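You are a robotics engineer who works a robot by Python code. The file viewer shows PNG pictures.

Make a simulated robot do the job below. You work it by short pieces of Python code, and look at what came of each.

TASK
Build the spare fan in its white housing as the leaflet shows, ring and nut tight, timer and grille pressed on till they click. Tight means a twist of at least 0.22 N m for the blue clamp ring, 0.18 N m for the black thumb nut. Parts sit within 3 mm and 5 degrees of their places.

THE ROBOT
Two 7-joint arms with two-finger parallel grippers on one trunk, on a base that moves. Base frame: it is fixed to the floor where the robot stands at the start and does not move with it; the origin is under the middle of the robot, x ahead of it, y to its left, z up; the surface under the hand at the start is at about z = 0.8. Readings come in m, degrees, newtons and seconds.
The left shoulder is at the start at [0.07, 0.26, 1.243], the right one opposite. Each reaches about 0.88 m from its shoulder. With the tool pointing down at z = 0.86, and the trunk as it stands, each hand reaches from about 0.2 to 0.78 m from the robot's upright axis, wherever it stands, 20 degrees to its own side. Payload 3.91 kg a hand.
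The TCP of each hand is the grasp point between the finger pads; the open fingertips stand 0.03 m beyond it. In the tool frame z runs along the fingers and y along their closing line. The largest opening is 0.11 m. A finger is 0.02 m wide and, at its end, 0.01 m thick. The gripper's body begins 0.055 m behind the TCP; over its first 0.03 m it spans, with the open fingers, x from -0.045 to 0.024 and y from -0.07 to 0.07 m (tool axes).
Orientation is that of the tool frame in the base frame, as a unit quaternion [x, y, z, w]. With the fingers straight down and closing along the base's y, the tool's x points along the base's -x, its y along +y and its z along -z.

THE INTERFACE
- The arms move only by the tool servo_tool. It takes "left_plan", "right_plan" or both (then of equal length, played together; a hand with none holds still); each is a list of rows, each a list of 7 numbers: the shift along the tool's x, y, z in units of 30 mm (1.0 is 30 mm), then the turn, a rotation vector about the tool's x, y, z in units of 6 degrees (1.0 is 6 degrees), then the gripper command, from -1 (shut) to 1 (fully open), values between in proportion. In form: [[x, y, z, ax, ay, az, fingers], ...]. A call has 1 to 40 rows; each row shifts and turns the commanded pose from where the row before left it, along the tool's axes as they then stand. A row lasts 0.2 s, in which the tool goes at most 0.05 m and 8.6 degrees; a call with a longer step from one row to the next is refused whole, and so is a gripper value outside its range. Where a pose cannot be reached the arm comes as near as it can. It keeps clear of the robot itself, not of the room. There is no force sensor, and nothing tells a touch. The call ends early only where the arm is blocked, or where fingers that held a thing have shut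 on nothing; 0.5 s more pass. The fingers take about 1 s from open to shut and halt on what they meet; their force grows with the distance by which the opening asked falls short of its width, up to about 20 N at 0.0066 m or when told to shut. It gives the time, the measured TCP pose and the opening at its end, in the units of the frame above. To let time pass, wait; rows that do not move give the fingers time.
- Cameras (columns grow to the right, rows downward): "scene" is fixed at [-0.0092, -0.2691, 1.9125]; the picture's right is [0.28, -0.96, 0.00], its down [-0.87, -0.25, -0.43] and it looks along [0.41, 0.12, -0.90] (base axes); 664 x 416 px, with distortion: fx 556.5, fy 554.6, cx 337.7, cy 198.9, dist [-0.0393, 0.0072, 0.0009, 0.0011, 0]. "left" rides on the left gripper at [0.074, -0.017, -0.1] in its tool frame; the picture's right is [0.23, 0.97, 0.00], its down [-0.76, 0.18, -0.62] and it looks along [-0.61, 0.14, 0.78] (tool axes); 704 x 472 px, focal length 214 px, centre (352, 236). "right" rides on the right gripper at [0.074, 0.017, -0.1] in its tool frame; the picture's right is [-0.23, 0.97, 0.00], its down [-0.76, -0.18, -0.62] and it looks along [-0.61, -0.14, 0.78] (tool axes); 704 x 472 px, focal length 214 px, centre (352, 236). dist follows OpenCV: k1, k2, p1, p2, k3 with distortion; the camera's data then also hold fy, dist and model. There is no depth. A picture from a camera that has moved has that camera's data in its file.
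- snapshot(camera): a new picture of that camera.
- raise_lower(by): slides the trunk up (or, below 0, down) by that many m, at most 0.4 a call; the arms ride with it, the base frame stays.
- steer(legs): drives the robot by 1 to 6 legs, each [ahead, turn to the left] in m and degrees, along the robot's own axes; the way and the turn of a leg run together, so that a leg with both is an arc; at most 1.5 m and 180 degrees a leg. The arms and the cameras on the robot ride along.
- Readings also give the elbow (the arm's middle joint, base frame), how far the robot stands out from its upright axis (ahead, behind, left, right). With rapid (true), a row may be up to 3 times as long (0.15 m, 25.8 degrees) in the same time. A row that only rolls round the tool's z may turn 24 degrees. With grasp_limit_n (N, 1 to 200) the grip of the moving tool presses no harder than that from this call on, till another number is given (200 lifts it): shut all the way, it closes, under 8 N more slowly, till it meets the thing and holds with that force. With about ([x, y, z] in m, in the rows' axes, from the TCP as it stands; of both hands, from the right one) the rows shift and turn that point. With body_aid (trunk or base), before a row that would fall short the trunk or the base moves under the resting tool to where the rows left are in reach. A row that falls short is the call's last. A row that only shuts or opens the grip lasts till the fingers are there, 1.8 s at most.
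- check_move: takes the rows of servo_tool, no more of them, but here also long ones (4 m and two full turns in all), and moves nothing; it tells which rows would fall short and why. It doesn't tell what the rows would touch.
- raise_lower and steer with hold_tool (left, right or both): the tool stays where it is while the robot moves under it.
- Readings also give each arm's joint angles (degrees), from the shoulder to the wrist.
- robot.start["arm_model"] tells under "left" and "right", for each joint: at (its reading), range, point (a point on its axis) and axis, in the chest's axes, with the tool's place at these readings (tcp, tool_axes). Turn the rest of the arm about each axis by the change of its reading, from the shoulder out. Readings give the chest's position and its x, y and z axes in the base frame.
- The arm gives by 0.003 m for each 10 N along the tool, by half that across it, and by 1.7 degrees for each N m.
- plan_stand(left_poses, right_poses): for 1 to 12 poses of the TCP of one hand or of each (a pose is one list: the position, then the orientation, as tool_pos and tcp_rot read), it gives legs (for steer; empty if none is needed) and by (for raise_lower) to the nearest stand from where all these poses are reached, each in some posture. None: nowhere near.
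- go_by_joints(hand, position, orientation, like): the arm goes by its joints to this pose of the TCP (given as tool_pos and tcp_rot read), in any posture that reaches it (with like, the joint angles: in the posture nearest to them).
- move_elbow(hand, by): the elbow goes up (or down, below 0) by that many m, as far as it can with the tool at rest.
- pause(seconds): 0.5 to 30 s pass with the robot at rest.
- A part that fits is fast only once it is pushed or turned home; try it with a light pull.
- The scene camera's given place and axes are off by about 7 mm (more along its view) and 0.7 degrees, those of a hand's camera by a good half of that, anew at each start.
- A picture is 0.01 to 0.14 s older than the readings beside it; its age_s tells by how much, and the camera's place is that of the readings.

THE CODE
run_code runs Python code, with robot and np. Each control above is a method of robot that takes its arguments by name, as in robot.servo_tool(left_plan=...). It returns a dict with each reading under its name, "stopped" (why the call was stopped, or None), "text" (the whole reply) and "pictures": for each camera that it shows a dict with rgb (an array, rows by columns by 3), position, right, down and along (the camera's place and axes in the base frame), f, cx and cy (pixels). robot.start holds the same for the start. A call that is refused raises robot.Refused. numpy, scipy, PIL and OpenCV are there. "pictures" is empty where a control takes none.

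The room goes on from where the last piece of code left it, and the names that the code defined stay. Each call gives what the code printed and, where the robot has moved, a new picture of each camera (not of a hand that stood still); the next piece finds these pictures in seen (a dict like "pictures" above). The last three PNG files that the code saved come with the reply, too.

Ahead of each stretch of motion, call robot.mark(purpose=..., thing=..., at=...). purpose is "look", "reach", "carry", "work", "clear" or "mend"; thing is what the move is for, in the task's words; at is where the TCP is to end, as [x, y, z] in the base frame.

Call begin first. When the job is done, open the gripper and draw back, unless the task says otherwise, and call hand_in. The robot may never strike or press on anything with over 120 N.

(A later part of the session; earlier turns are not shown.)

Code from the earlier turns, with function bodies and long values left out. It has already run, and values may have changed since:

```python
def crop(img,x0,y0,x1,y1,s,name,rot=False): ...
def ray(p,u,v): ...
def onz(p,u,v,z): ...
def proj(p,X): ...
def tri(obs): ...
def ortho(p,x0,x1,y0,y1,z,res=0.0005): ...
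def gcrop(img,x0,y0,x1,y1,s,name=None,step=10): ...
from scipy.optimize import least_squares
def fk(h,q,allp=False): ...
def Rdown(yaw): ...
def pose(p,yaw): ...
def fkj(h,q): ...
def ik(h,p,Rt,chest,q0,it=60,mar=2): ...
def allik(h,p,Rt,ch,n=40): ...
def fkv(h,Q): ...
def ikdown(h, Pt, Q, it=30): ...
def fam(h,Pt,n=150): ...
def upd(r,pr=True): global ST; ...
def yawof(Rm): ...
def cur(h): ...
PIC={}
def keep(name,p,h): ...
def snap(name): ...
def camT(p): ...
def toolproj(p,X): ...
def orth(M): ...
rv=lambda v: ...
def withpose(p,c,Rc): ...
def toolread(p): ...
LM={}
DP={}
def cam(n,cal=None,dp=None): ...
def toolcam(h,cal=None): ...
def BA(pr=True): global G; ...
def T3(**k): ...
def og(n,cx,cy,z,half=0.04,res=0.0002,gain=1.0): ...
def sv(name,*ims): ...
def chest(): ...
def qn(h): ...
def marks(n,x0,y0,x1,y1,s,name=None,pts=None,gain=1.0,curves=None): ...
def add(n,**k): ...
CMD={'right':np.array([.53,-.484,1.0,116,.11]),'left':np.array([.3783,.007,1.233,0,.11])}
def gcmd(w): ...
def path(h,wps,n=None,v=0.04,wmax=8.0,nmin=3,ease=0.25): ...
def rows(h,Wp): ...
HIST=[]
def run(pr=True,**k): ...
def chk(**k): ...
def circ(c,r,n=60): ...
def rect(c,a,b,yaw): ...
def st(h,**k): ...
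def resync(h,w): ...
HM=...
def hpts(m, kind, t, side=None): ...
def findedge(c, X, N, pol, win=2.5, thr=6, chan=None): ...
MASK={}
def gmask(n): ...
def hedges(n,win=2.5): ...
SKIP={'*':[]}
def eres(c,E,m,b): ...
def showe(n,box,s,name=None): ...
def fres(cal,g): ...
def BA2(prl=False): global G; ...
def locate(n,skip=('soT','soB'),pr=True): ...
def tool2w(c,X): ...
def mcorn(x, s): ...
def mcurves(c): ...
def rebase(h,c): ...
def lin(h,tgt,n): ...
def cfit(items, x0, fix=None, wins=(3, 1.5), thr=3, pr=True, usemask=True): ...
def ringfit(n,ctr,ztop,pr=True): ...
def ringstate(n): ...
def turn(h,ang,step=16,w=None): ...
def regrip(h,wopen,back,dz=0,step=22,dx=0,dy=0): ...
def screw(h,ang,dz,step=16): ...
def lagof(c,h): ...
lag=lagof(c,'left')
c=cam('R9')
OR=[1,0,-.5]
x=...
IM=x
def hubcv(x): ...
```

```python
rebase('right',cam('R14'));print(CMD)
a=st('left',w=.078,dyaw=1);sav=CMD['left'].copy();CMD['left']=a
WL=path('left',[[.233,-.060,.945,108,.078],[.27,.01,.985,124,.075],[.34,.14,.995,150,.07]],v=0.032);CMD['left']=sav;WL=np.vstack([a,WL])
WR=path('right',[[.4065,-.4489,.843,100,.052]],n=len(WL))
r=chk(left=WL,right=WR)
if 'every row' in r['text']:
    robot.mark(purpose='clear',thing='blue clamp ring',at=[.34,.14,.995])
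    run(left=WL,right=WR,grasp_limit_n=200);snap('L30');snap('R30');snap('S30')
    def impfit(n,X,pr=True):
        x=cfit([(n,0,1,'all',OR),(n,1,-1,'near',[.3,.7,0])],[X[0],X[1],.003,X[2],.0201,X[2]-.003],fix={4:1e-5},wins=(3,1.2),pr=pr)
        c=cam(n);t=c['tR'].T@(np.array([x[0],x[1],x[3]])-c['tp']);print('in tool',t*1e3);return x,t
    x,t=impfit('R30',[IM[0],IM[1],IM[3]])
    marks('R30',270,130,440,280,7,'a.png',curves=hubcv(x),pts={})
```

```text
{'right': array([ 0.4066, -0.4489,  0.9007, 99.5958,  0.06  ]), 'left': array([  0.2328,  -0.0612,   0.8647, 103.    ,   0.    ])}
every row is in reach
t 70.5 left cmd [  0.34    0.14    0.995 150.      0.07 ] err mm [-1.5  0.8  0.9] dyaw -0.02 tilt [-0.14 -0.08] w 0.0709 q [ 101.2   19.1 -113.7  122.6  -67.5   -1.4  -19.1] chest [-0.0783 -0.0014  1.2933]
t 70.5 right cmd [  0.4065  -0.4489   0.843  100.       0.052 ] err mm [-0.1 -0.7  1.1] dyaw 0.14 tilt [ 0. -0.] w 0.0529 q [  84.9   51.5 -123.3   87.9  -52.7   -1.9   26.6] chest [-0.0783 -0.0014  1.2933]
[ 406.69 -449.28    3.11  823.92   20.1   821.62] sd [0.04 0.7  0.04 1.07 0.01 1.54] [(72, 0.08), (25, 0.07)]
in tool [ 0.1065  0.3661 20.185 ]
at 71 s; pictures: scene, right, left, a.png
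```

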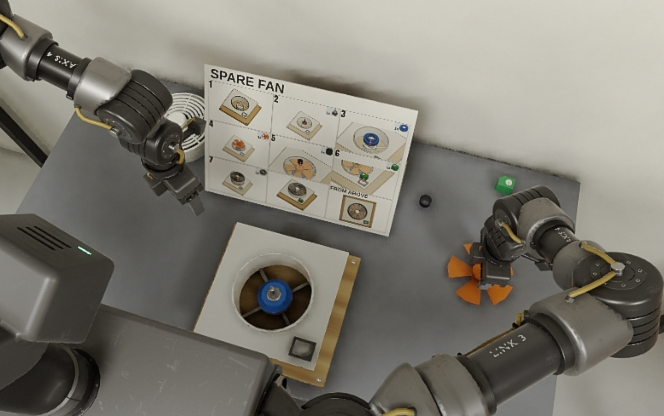

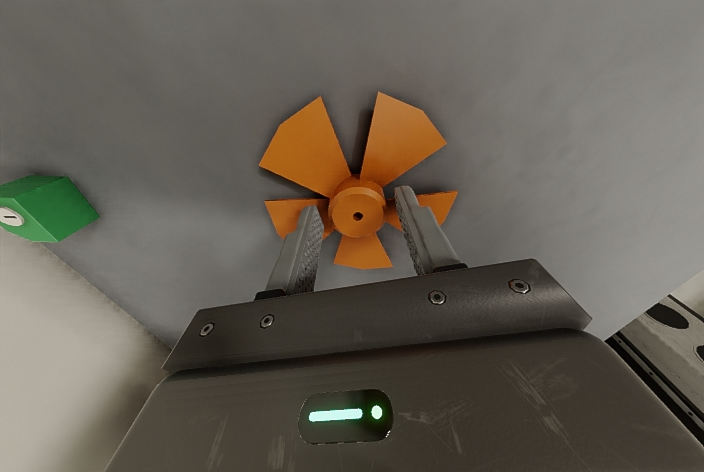

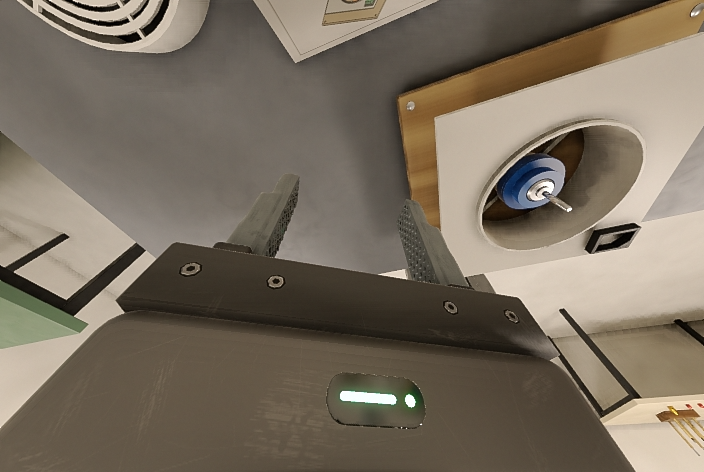

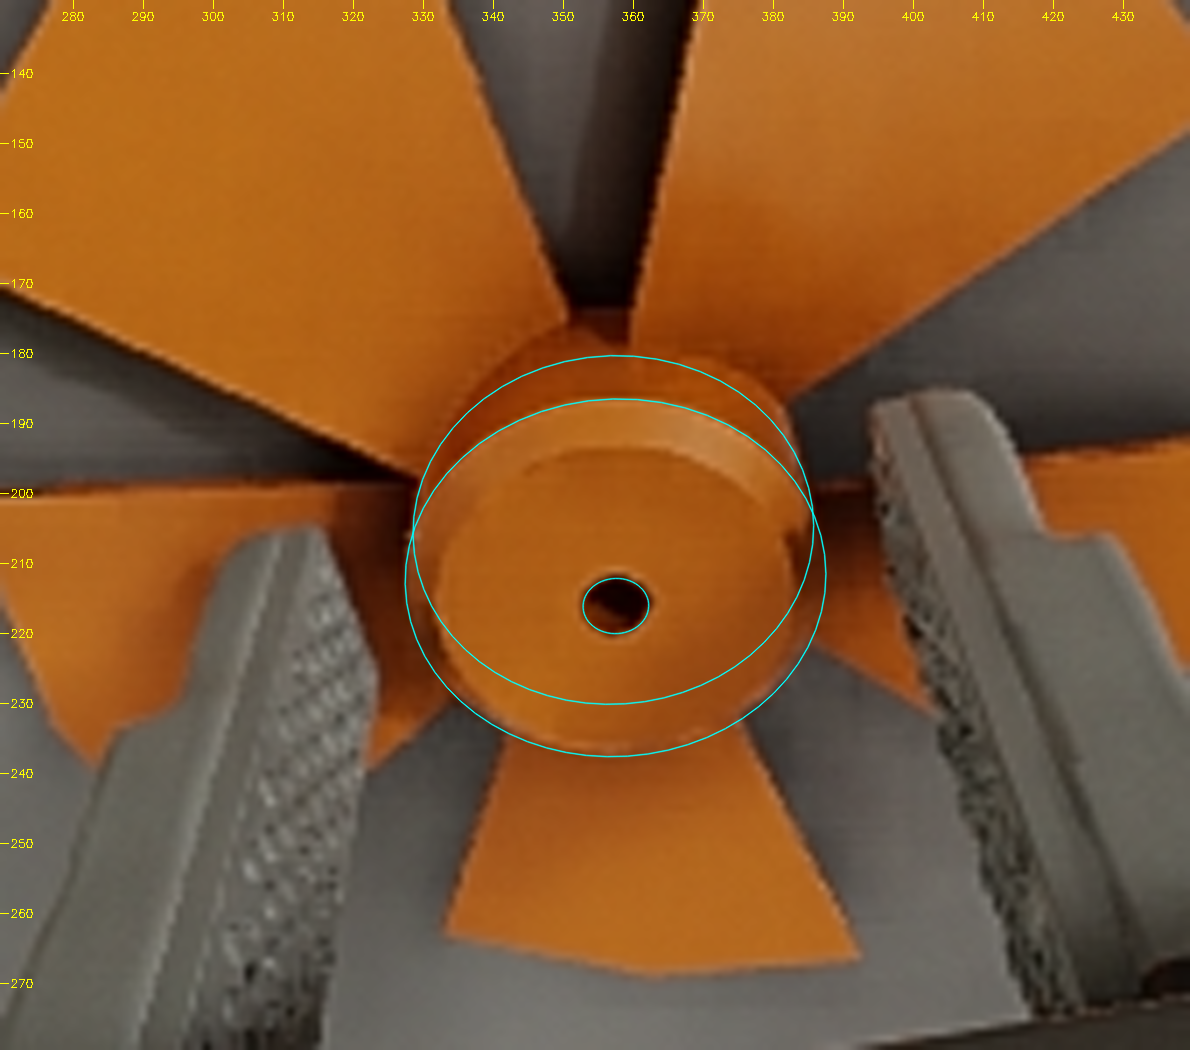

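```python
robot.mark(purpose='reach',thing='impeller',at=[.4065,-.4489,.842])
a=st('right',dz=-.0022,dx=-.0003,w=.046);b=a.copy();b[4]=0
run(right=np.array([a,b]));snap('R31')
x,t=impfit('R31',[IM[0],IM[1],IM[3]])
marks('R31',250,80,470,280,6,'a.png')
c=locate('L30',('pk','hub'))
HC=np.array([HM['cx'],HM['cy']])
marks('L30',490,145,590,225,12,'b.png',pts={str(z):np.r_[HC,z/1e3] for z in(865,870,880,890,900,906)});
```

```text
t 71.6 right cmd [  0.4062  -0.4489   0.8408 100.       0.    ] err mm [-1.1  0.1  1.2] dyaw 0.14 tilt [-0.07 -0.09] w 0.0384 q [  84.5   51.5 -123.2   87.6  -52.4   -2.    26.4] chest [-0.0786 -0.0009  1.2933]
[ 405.38 -448.59    3.21  824.03   20.1   821.33] sd [0.04 1.02 0.05 1.54 0.01 2.2 ] [(72, 0.04), (20, 0.03)]
in tool [-0.7544  0.1518 18.6252]
L30 tcp [0.3384 0.1405 0.9949] yaw 149.84 tilt [ 0.06 -0.22] vs cmd [-1.64  0.45 -0.1 ] sd [0.17 0.12 0.34] [0.05 0.05 0.04] n 152 res 0.08
at 72 s; pictures: scene, right, a.png, b.png
```

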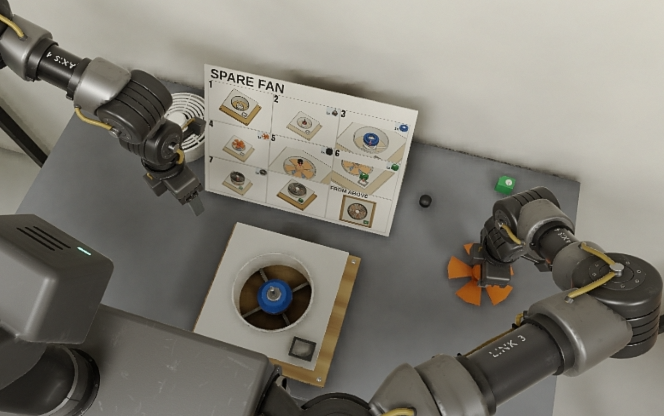

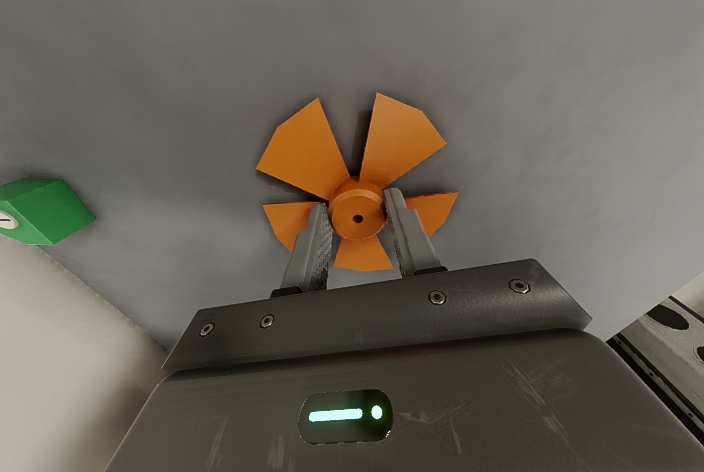

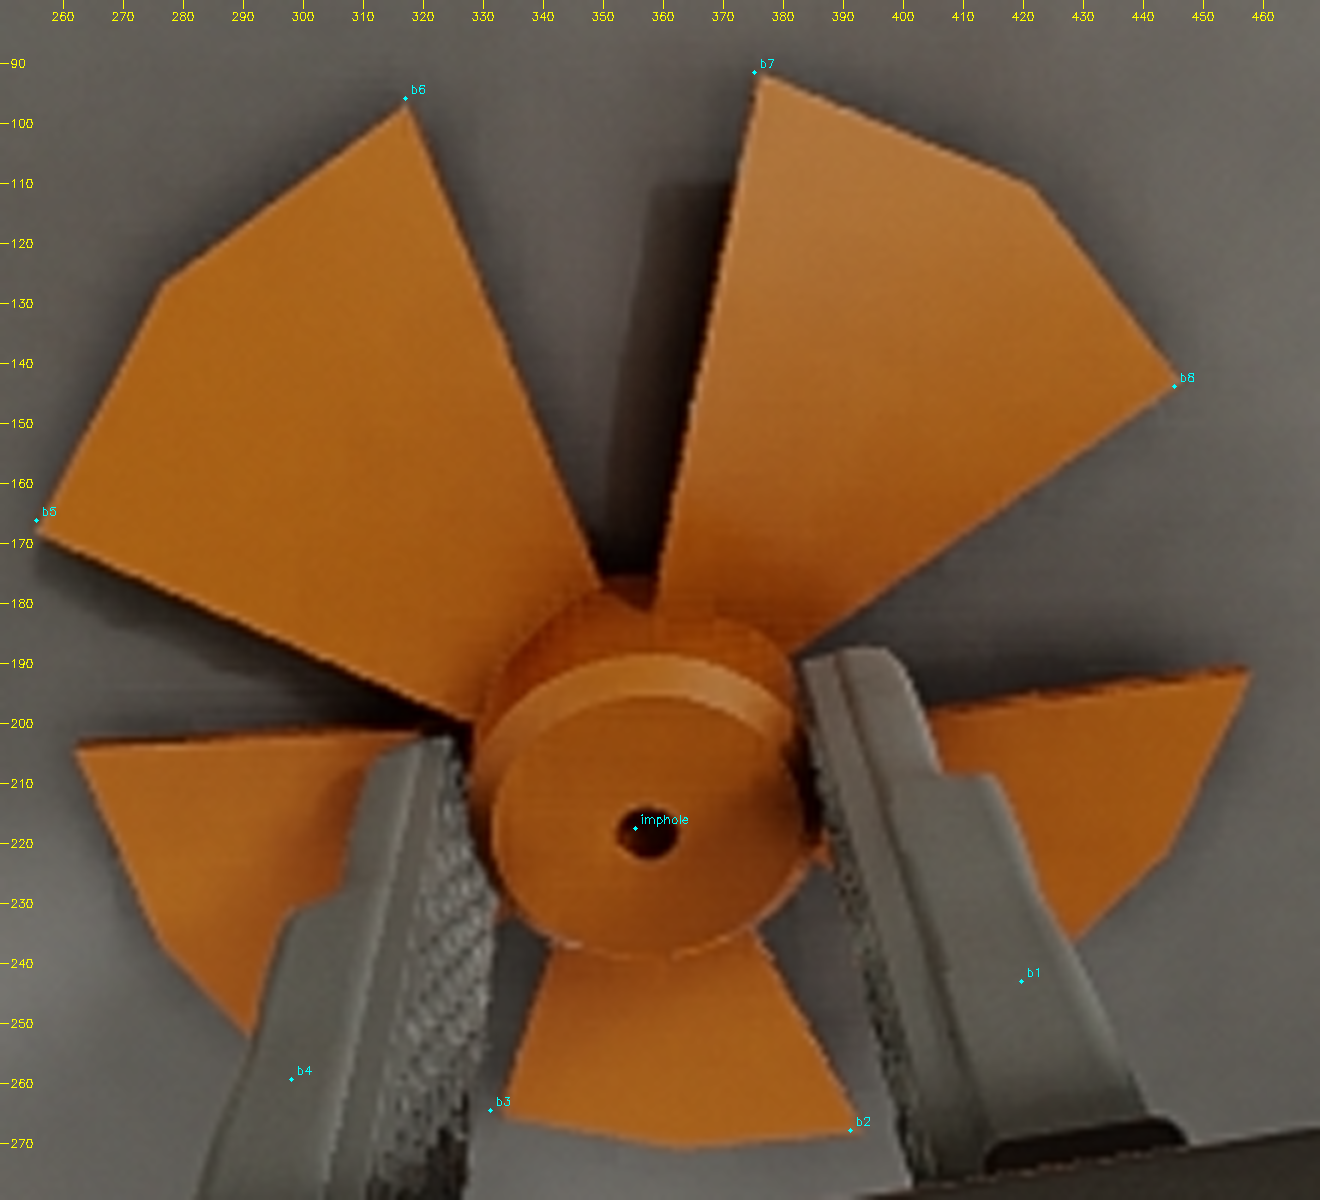

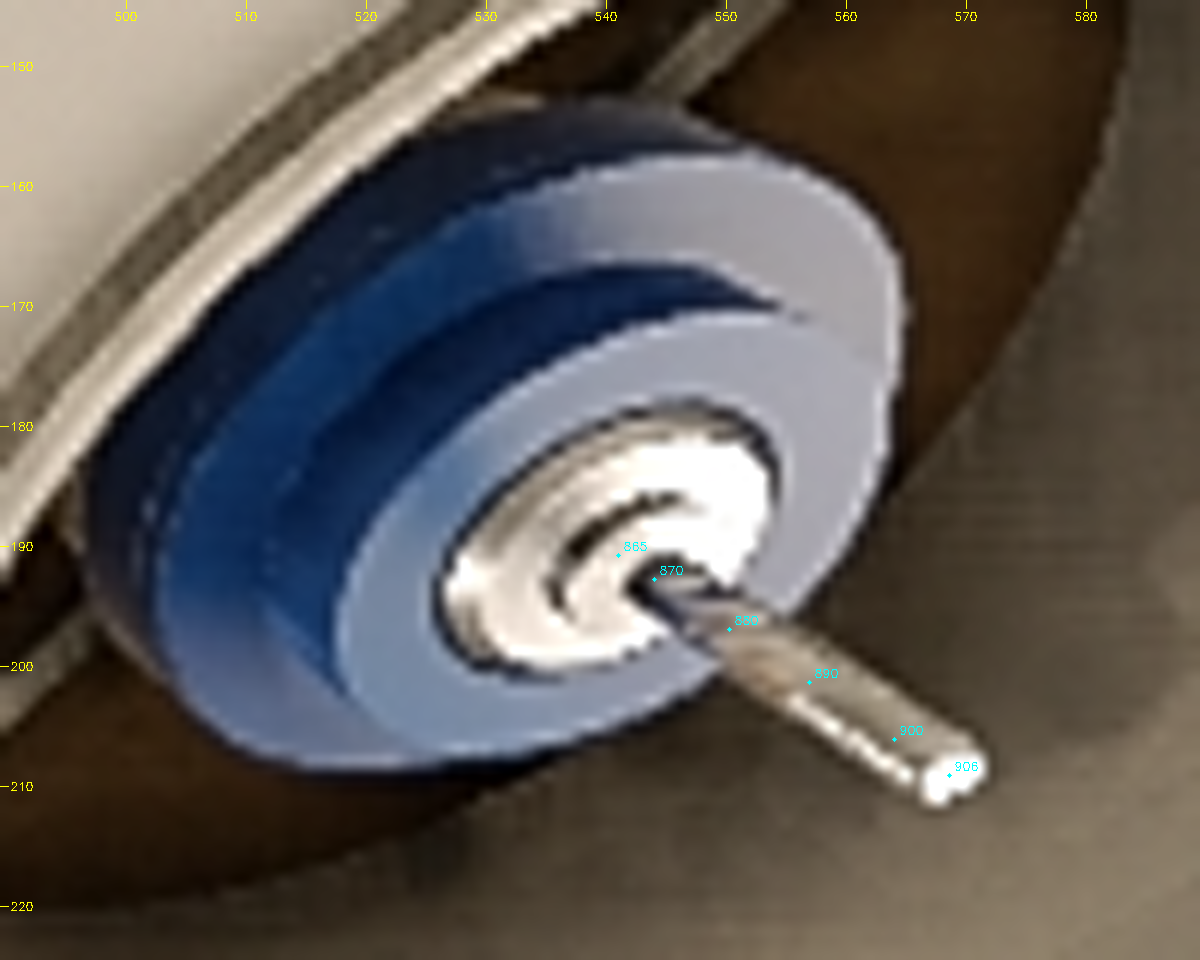

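```python
ob=dict(imphole=(357.7,218.2),b2=(393.3,268.2),b3=(332.8,265.2),b5=(256.2,168.2),b6=(317.8,96.7),b7=(376.5,91.8),b8=(446.4,143.2))
X=np.array([LM[k] for k in ob]);uv=np.array(list(ob.values()))
s=least_squares(lambda e:np.r_[(proj(cam('R31',None,{'R31':e}),X)-uv).ravel()/.3,e[3:5]/np.radians(.2)],np.zeros(6),x_scale=.001);DP['R31']=s.x;c=cam('R31');print(s.fun.round(1))
IT=c['tR'].T@(LM['imphole']-c['tp']);IB=c['tR'].T@(LM['imphole']-[0,0,.0235]-c['tp']);print(IT*1e3,IB*1e3,yawof(c['tR']))
sv('a.png',*[marks(n,335,235,368,275,9,pts={},curves=[np.array([[*HC,.87],[*HC,.906]])]) for n in('L22','L24','L25','L26','L27')])
W=path('right',[[.402,-.44,.90,102,0],[.33,-.30,.96,114,0],[.25,-.105,.968,130,0],[HC[0],HC[1],.954,134,0]],v=0.03)
r=chk(right=W)
if 'every row' in r['text']:
    robot.mark(purpose='carry',thing='impeller',at=[.2318,-.0611,.912])
    run(right=W);snap('R32');snap('L32')
    IMASK=[(250,168),(272,122),(316,90),(378,86),(425,106),(452,143),(464,190),(448,226),(398,275),(328,275),(272,242),(256,204)]
    MASK['R32']=[IMASK];c=locate('R32',('pk','hub'))
    print(tool2w(c,IB));showe('R32',(0,0,704,330),2,'b.png');marks('L32',470,100,704,330,5,'c.png',pts={})
```

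```text
[-1.6  0.1 -0.2 -0.2  0.5  0.6  1.3 -0.6 -0.2 -0.  -0.9 -0.2  1.3  0.5  0.4  1.8]
[-0.406   0.0822 18.4397] [-0.3623 -0.0694 41.9392] 99.5738477441272
every row is in reach
t 76.5 right cmd [  0.2318  -0.0611   0.954  134.       0.    ] err mm [-1.1 -0.9 -1.9] dyaw 0.35 tilt [0.15 0.06] w 0.0384 q [  94.2   -1.1 -114.9  131.5  -68.3  -13.1   84.7] chest [-0.0797  0.0003  1.2951]
R32 tcp [ 0.2288 -0.0626  0.9529] yaw 134.38 tilt [ 0.24 -0.09] vs cmd [-3.03 -1.49 -1.14] sd [0.2  0.13 0.06] [0.06 0.09 0.03] n 84 res 0.11
[[ 0.2288 -0.0624  0.9109]]
at 77 s; pictures: scene, right, a.png, b.png, c.png
```

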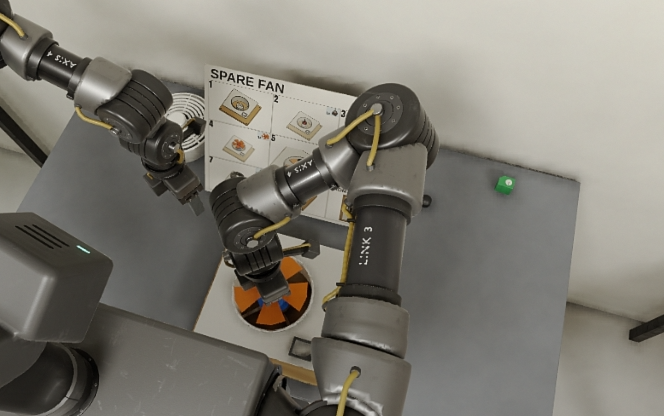

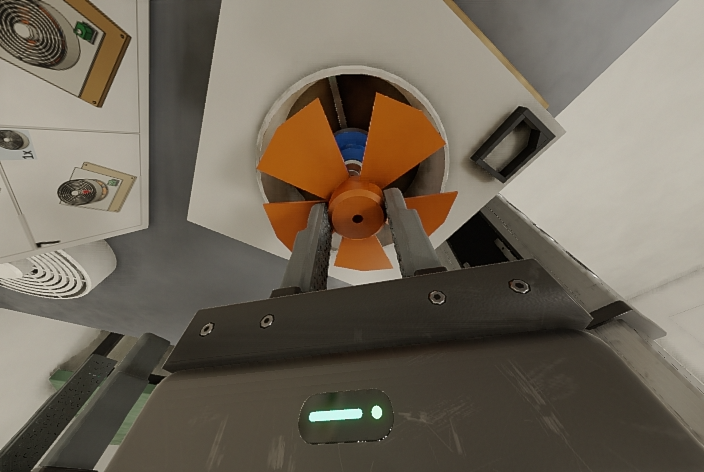

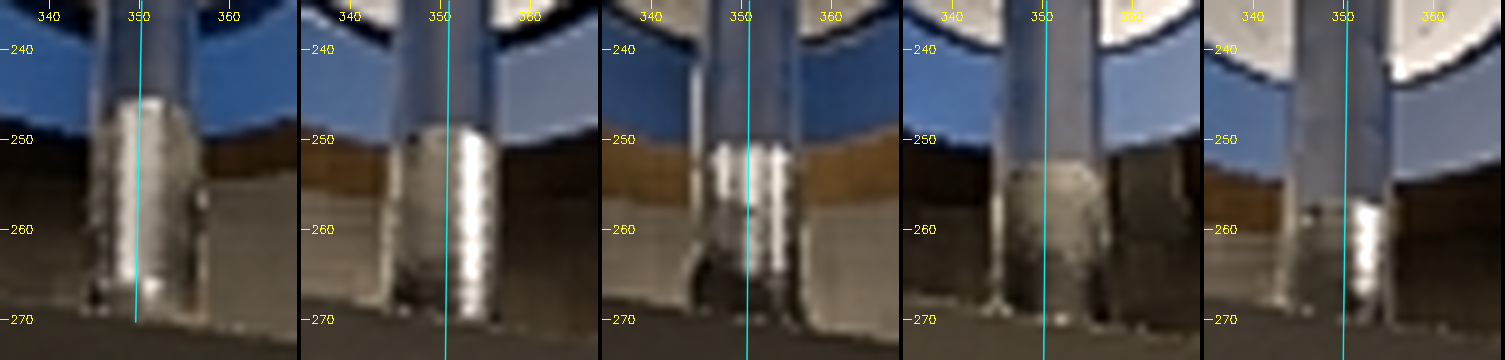

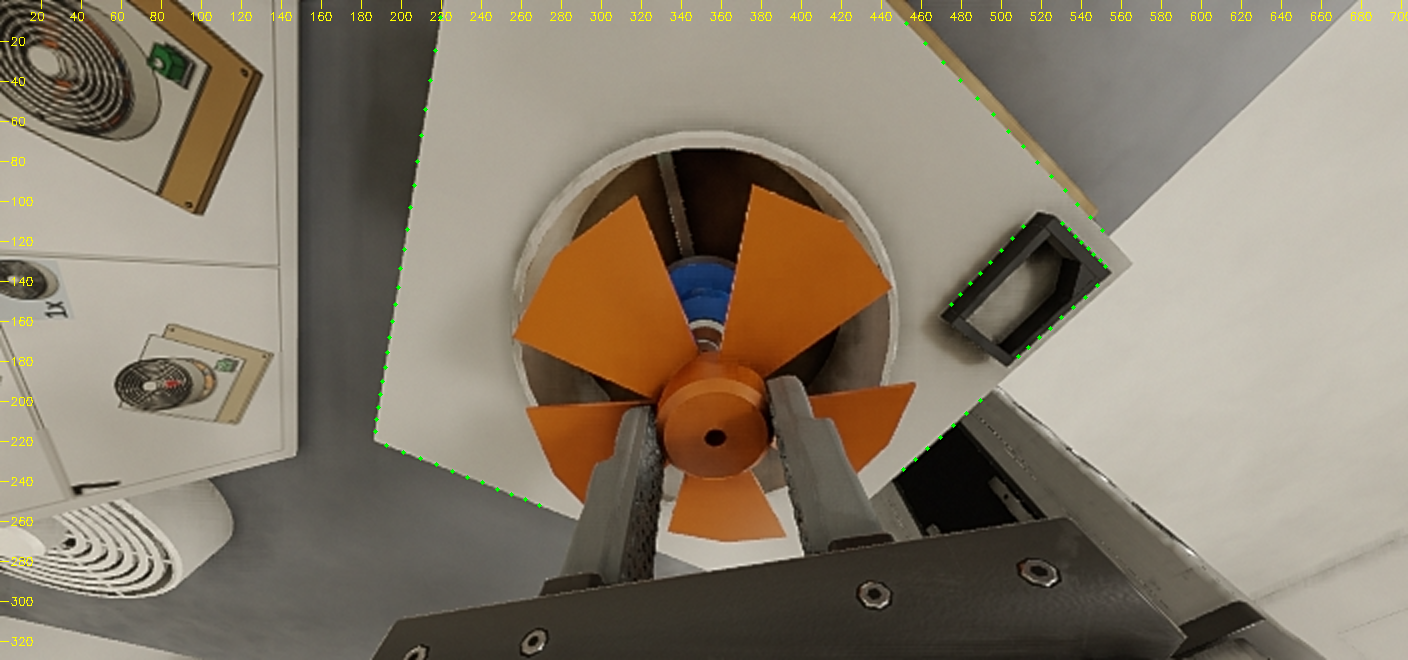

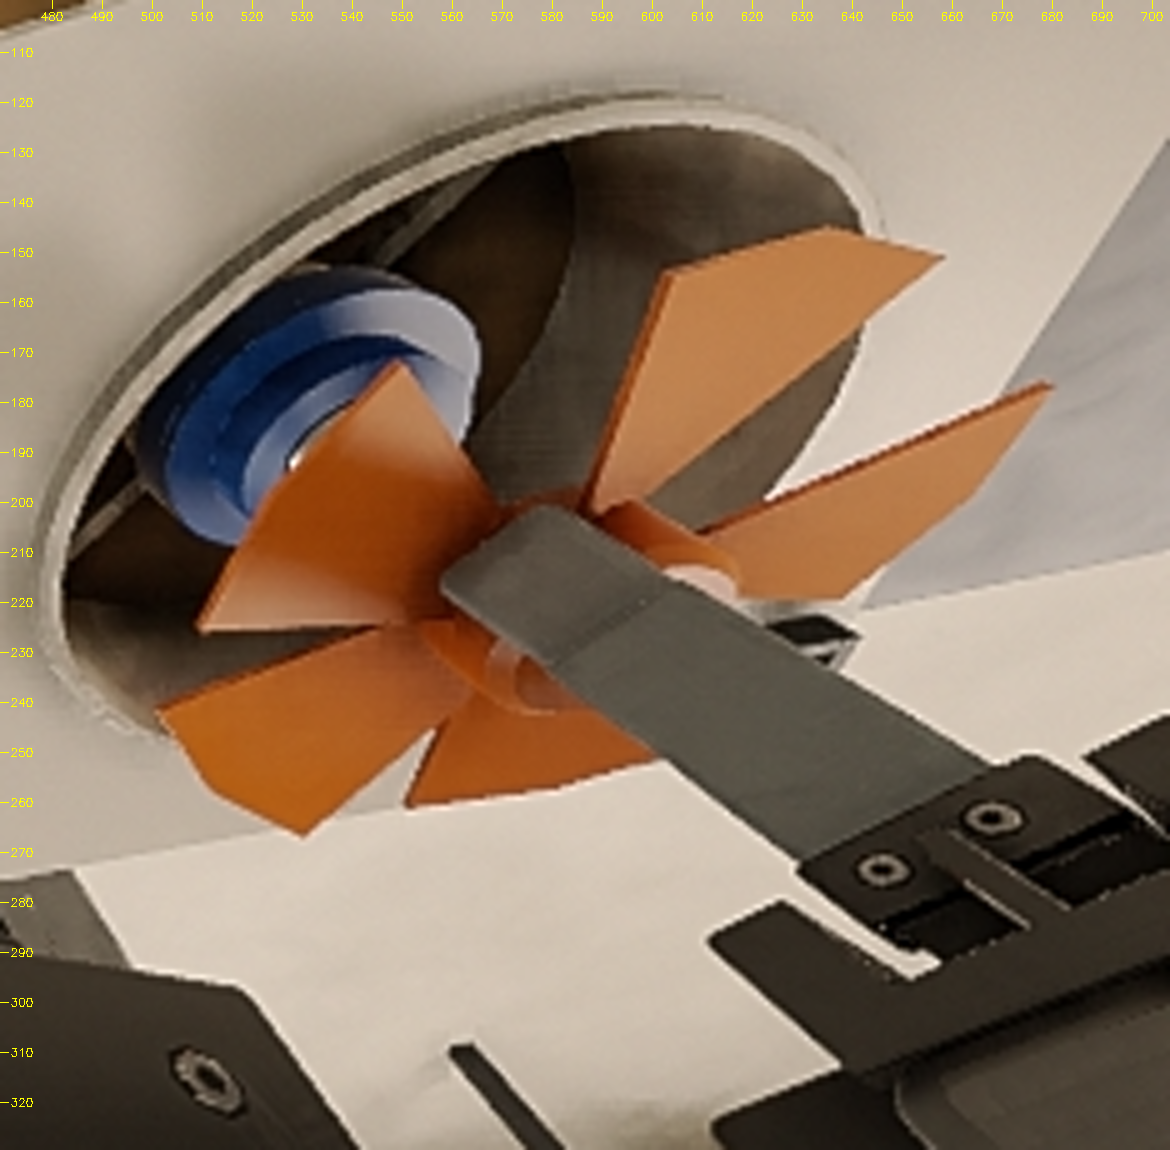

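```python
MASK['L32']=[[(545,165),(600,148),(640,140),(690,175),(704,330),(500,275),(495,235)]]
locate('L32',('pk','hub','soT','soB'));locate('L27',('pk','hub'));locate('L26',('pk','hub'))
c31=cam('R31');BT={k:c31['tR'].T@(LM[k]-c31['tp']) for k in LM if k[0]=='b' and len(k)==2}
c=cam('R32')
for k,X in BT.items(): print(k,proj(cam('L32'),tool2w(c,X))[0].round(1))
sv('a.png',*[marks(n,335,235,368,275,12,pts={},curves=[np.array([[*HC,.87],[*HC,.906]]),circ([*HC,.897],.003)]) for n in('L26','L27')],marks('L30',545,190,580,220,16,pts={},curves=[circ([*HC,z],.003) for z in(.88,.89,.9055)]))
marks('L32',490,135,690,275,7,'b.png',pts={k:tool2w(c,X)[0] for k,X in BT.items()});
```

```text
L32 tcp [0.339  0.1404 0.9949] yaw 149.76 tilt [-0.08 -0.12] vs cmd [-1.05  0.42 -0.07] sd [0.35 0.14 0.4 ] [0.07 0.14 0.05] n 84 res 0.07
L27 tcp [ 0.2322 -0.0621  0.8644] yaw 104.05 tilt [-0.09 -0.04] vs cmd [-107.77 -202.12 -130.6 ] sd [0.1  0.06 0.05] [0.04 0.05 0.04] n 68 res 0.14
L26 tcp [ 0.231  -0.0615  0.8656] yaw -156.72 tilt [-0.18 -0.27] vs cmd [-109.   -201.5  -129.35] sd [0.06 0.12 0.07] [0.06 0.06 0.04] n 59 res 0.10
b1 [550.6 261.4]
b2 [529.7 267.3]
b3 [500.9 241.9]
b4 [509.3 225.6]
b5 [602.6 154.6]
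b6 [658.5 150.6]
b7 [679.9 176.3]
b8 [637.1 220.1]
at 77 s; pictures: a.png, b.png
```

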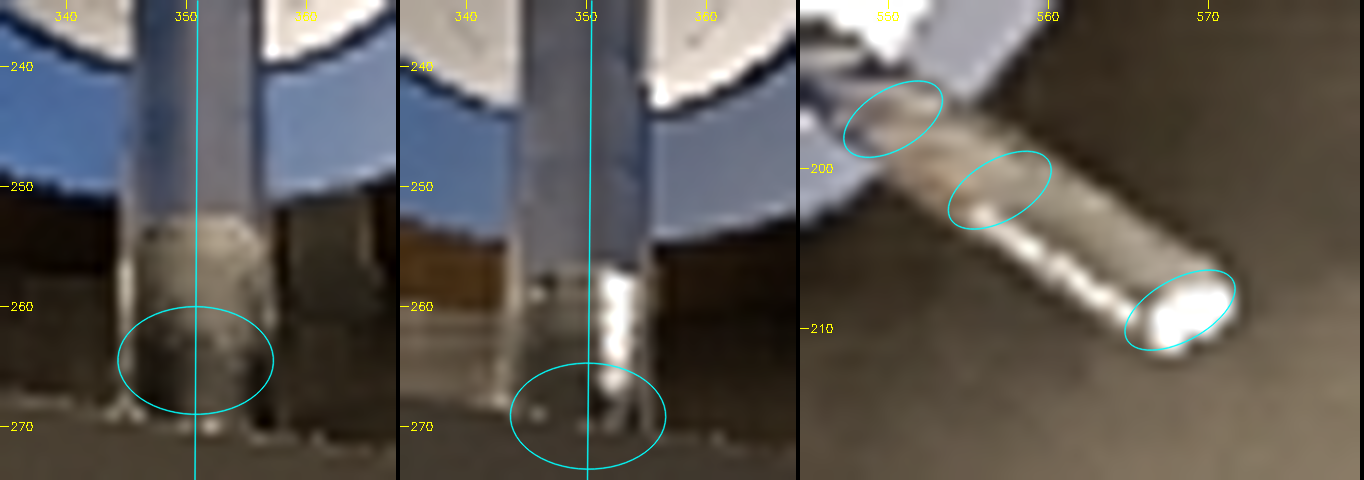

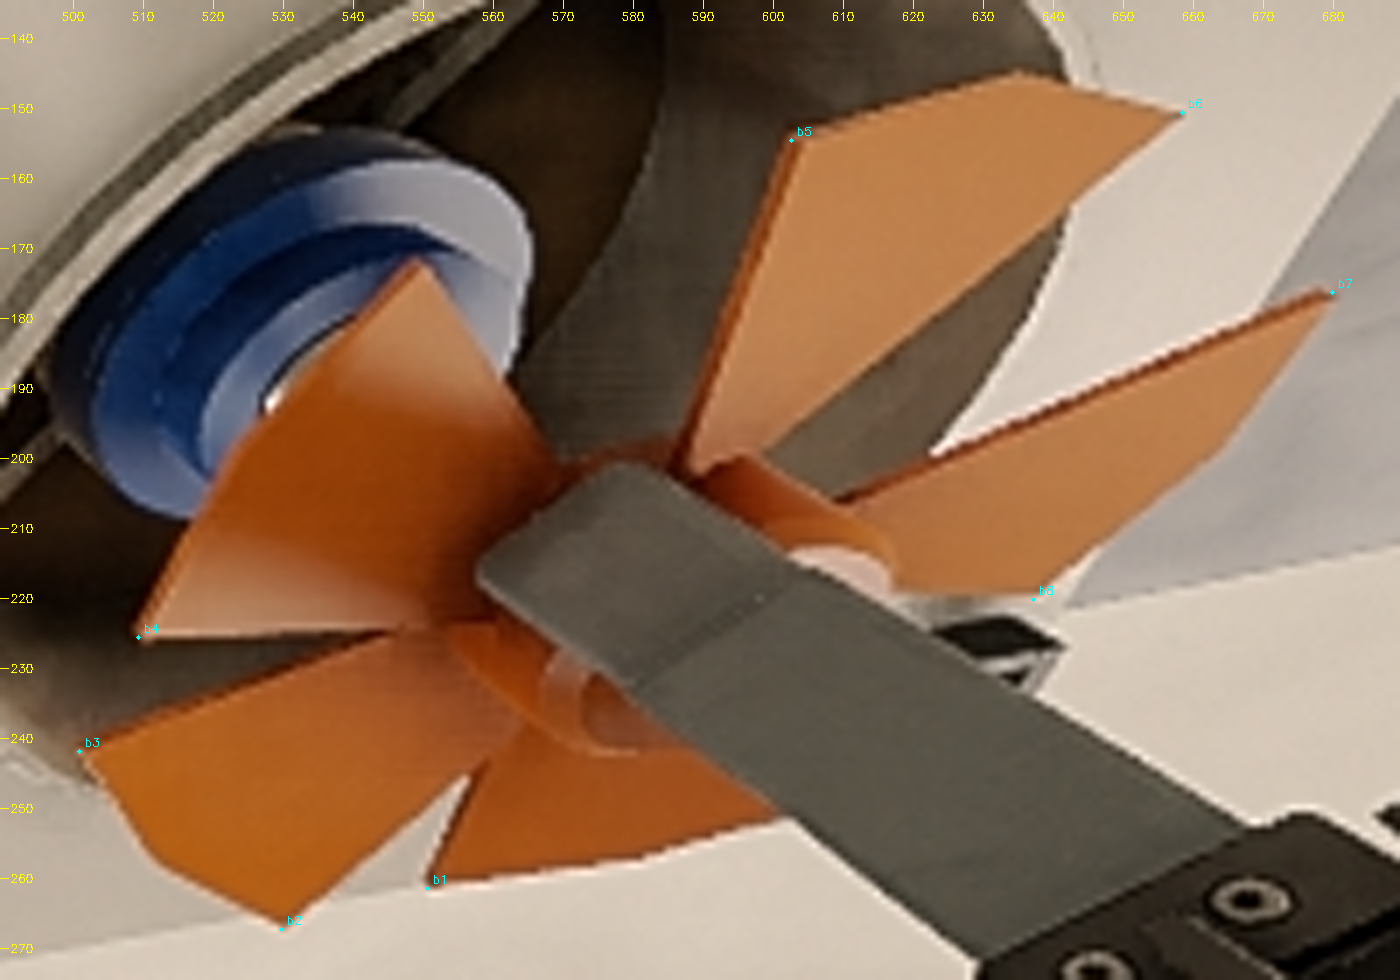

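```python
SH=HC+[.00025,.0002]
def impstate(n):
    snap(n);MASK[n]=[IMASK];c=locate(n,('pk','hub'));b=tool2w(c,IB)[0];print('bore',b,'off',((b[:2]-SH)*1e3).round(2));return c,b
b=tool2w(cam('R32'),IB)[0]
run(right=lin('right',st('right',dx=SH[0]-b[0],dy=SH[1]-b[1],dz=-.003),3))
c,b=impstate('R33')
if np.linalg.norm(b[:2]-SH)<.0008:
    a=st('right',dx=SH[0]-b[0],dy=SH[1]-b[1],dz=-.0007);W=np.array([a+[0,0,-.002*i,0,0] for i in range(4)])
    run(right=W);c,b=impstate('R34');impfit('R34',tool2w(c,IT)[0])
    marks('R34',250,80,470,280,5,'a.png',pts={k:tool2w(c,X)[0] for k,X in BT.items()})
```

```text
t 77.5 right cmd [  0.2351  -0.0597   0.951  134.       0.    ] err mm [-1.  -1.3  1.3] dyaw 0.35 tilt [0.15 0.06] w 0.0384 q [  93.9   -0.9 -115.   130.4  -68.2  -13.    83.6] chest [-0.0796  0.0001  1.2951]
R33 tcp [ 0.2327 -0.0609  0.9506] yaw 134.39 tilt [ 0.22 -0.1 ] vs cmd [-2.4  -1.24 -0.41] sd [0.18 0.13 0.06] [0.06 0.08 0.03] n 84 res 0.13
bore [ 0.2327 -0.0607  0.9087] off [0.62 0.25]
t 78.6 right cmd [  0.2345  -0.0599   0.9443 134.       0.    ] err mm [-1.3 -1.1 -1. ] dyaw 0.35 tilt [ 0.11 -0.04] w 0.0384 q [  92.8   -1.  -115.7  129.7  -68.1  -14.    83. ] chest [-0.0796  0.0001  1.2951]
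R34 tcp [ 0.232  -0.0608  0.9434] yaw 134.39 tilt [ 0.22 -0.17] vs cmd [-2.53 -0.86 -0.92] sd [0.17 0.11 0.06] [0.06 0.08 0.03] n 83 res 0.12
bore [ 0.2319 -0.0606  0.9014] off [-0.13  0.32]
[231.72 -60.61   3.   924.94  20.1  921.94] sd [10.   10.   10.   10.    0.01 10.  ] []
in tool [-0.406   0.0822 18.4397]
at 79 s; pictures: scene, right, a.png
```

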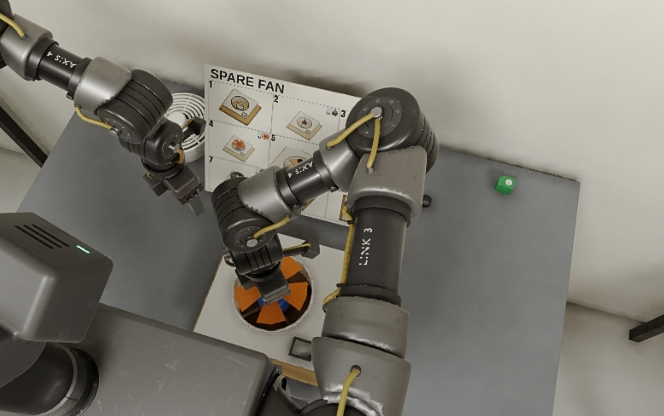

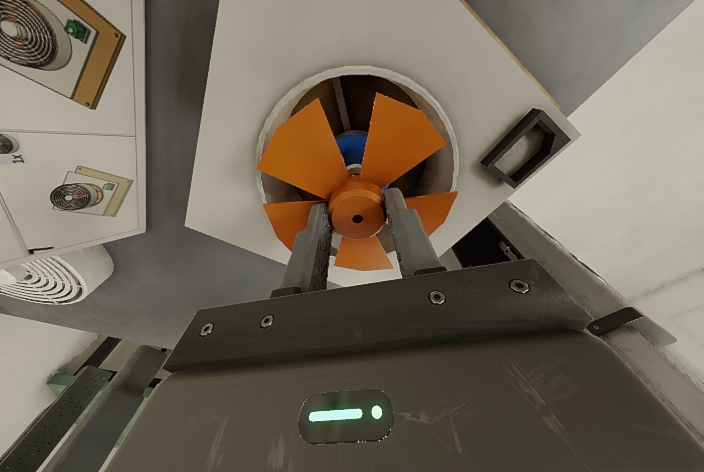

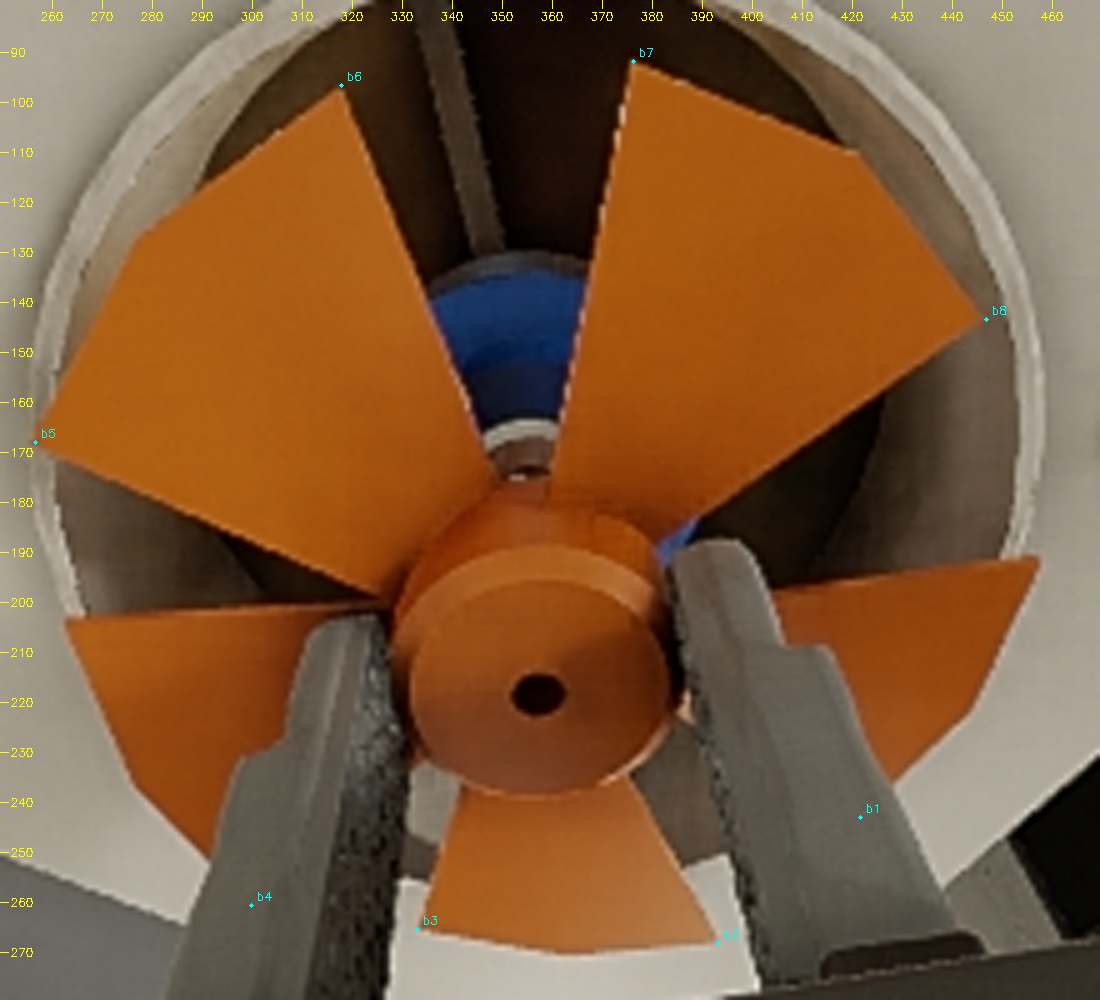

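```python
run(right=path('right',[st('right',dz=-.029,dy=-.0003)],n=8));c,b=impstate('R35')
if b[2]<.8745:
    run(right=lin('right',st('right',dx=(SH[0]-b[0])*.5,dy=(SH[1]-b[1])*.5,dz=.868-b[2]),3));c,b=impstate('R36')
marks('R36' if 'R36' in PIC else 'R35',250,80,470,280,5,'a.png',pts={k:tool2w(c,X)[0] for k,X in BT.items()});
```

```text
t 80.5 right cmd [  0.2345  -0.0602   0.9153 134.       0.    ] err mm [-3.  -1.6 -1.8] dyaw 0.35 tilt [ 0.11 -0.04] w 0.0384 q [  88.7   -1.  -118.2  126.4  -67.6  -17.4   79.8] chest [-0.0798  0.0001  1.2951]
R35 tcp [ 0.2324 -0.0613  0.9139] yaw 134.39 tilt [ 0.2  -0.15] vs cmd [-2.14 -1.06 -1.39] sd [0.12 0.08 0.05] [0.05 0.07 0.03] n 81 res 0.15
bore [ 0.2323 -0.0611  0.872 ] off [ 0.24 -0.16]
t 81.3 right cmd [  0.2344  -0.0602   0.9113 134.       0.    ] err mm [-2.2 -1.1 -0.2] dyaw 0.35 tilt [ 0.17 -0.19] w 0.0384 q [  88.4   -1.1 -118.4  126.   -67.6  -17.6   79.6] chest [-0.0798 -0.      1.2952]
R36 tcp [ 0.2324 -0.0613  0.9121] yaw 134.39 tilt [ 0.2  -0.14] vs cmd [-2.02 -1.14  0.82] sd [0.12 0.08 0.05] [0.05 0.07 0.03] n 81 res 0.11
bore [ 0.2323 -0.0611  0.8702] off [ 0.24 -0.16]
at 81 s; pictures: scene, right, a.png
```

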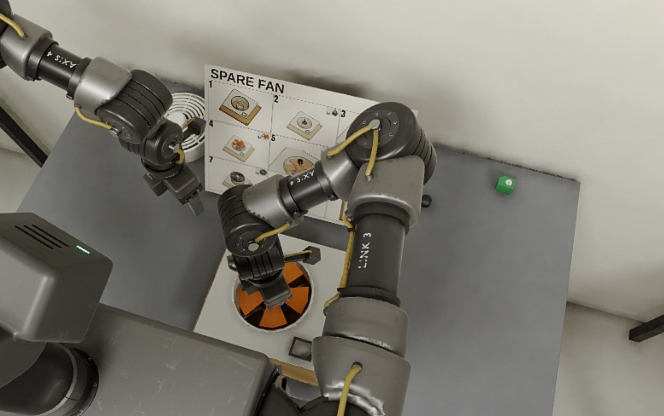

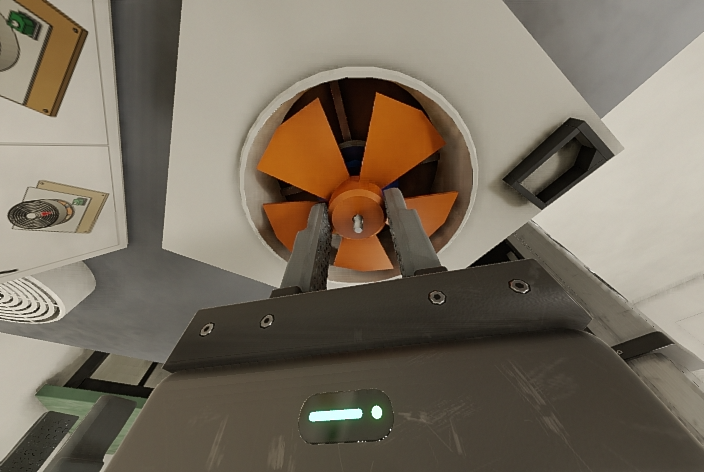

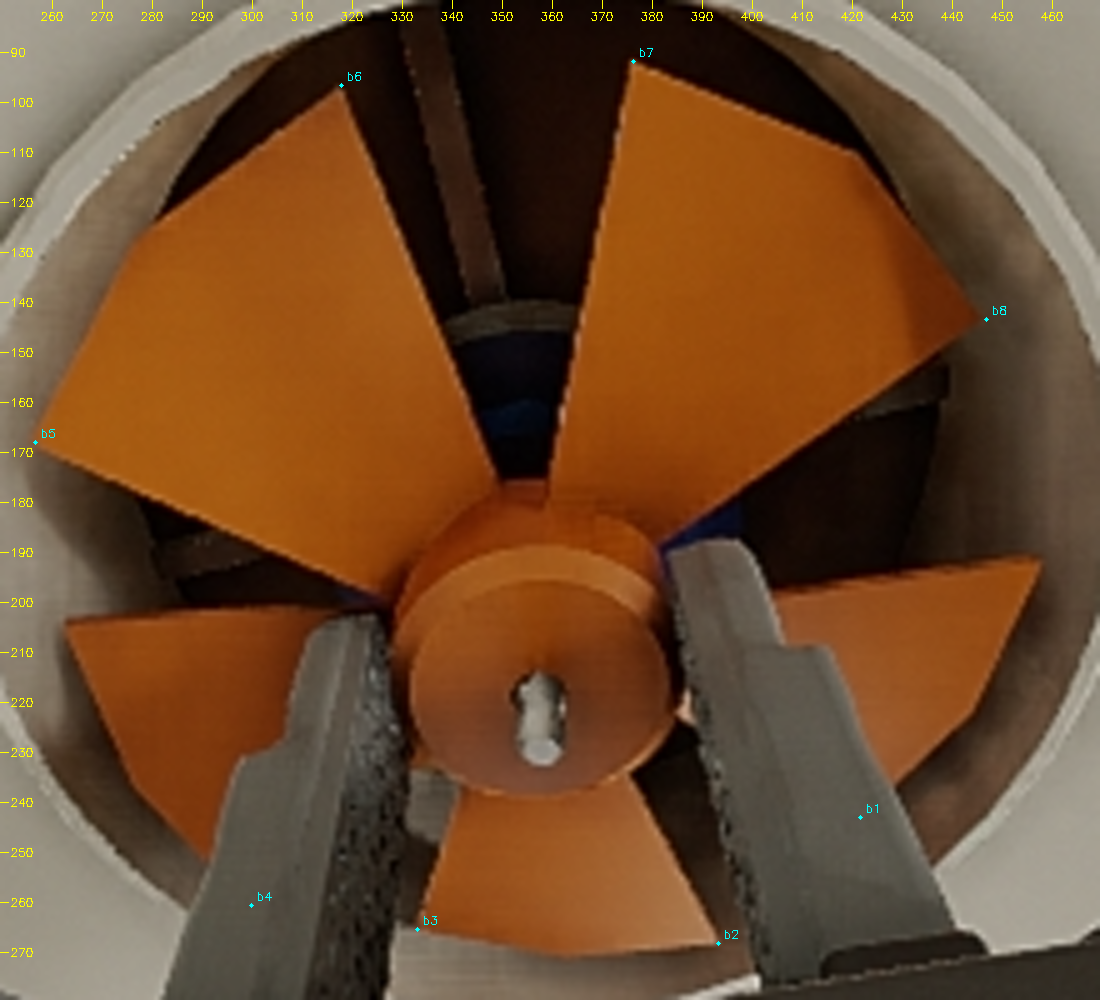

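```python
print('leaf top R',T3(S0=(417.5,110),L0=(130,213),R0=(591,279)),LM['leafBR'])
print('leaf bottom L',T3(S5=(205,190),L5=(285,90),L14=(489,192),L30=(297,63)))
print('leaf top L',T3(S5=(205,64),L1=(418,274)))
print('back foot',onz(cam('R5'),144,195,.801),onz(cam('R8'),33,202,.801),onz(cam('L14'),702,238,.801))
def wr(c): return [tool2w(c,circ([0,0,z],r)) for z,r in((-.10,.045),(-.135,.045),(-.19,.055))]
marks('L9',440,120,704,330,5,'a.png',pts={},curves=wr(cam('R9')))
snap('S36')
sv('b.png',marks('S2',500,70,620,230,5,pts={},curves=wr(cam('R2'))),marks('S9',215,160,345,320,5,pts={},curves=wr(cam('R9'))))
sv('c.png',marks('R6',5,135,105,200,8,pts={},gain=2),marks('R5',152,125,200,168,12,pts={},gain=2))
```

```text
leaf top R (array([ 0.586 , -0.2409,  1.0632]), 0.3) [ 0.4339 -0.2451  0.8037]
leaf bottom L (array([0.4271, 0.1753, 0.8037]), 1.8)
leaf top L (array([0.5689, 0.1721, 1.0738]), 1.0)
back foot [ 0.6262 -0.2418  0.801 ] [ 0.6285 -0.2396  0.801 ] [0.6221 0.1785 0.801 ]
at 81 s; pictures: a.png, b.png, c.png
```

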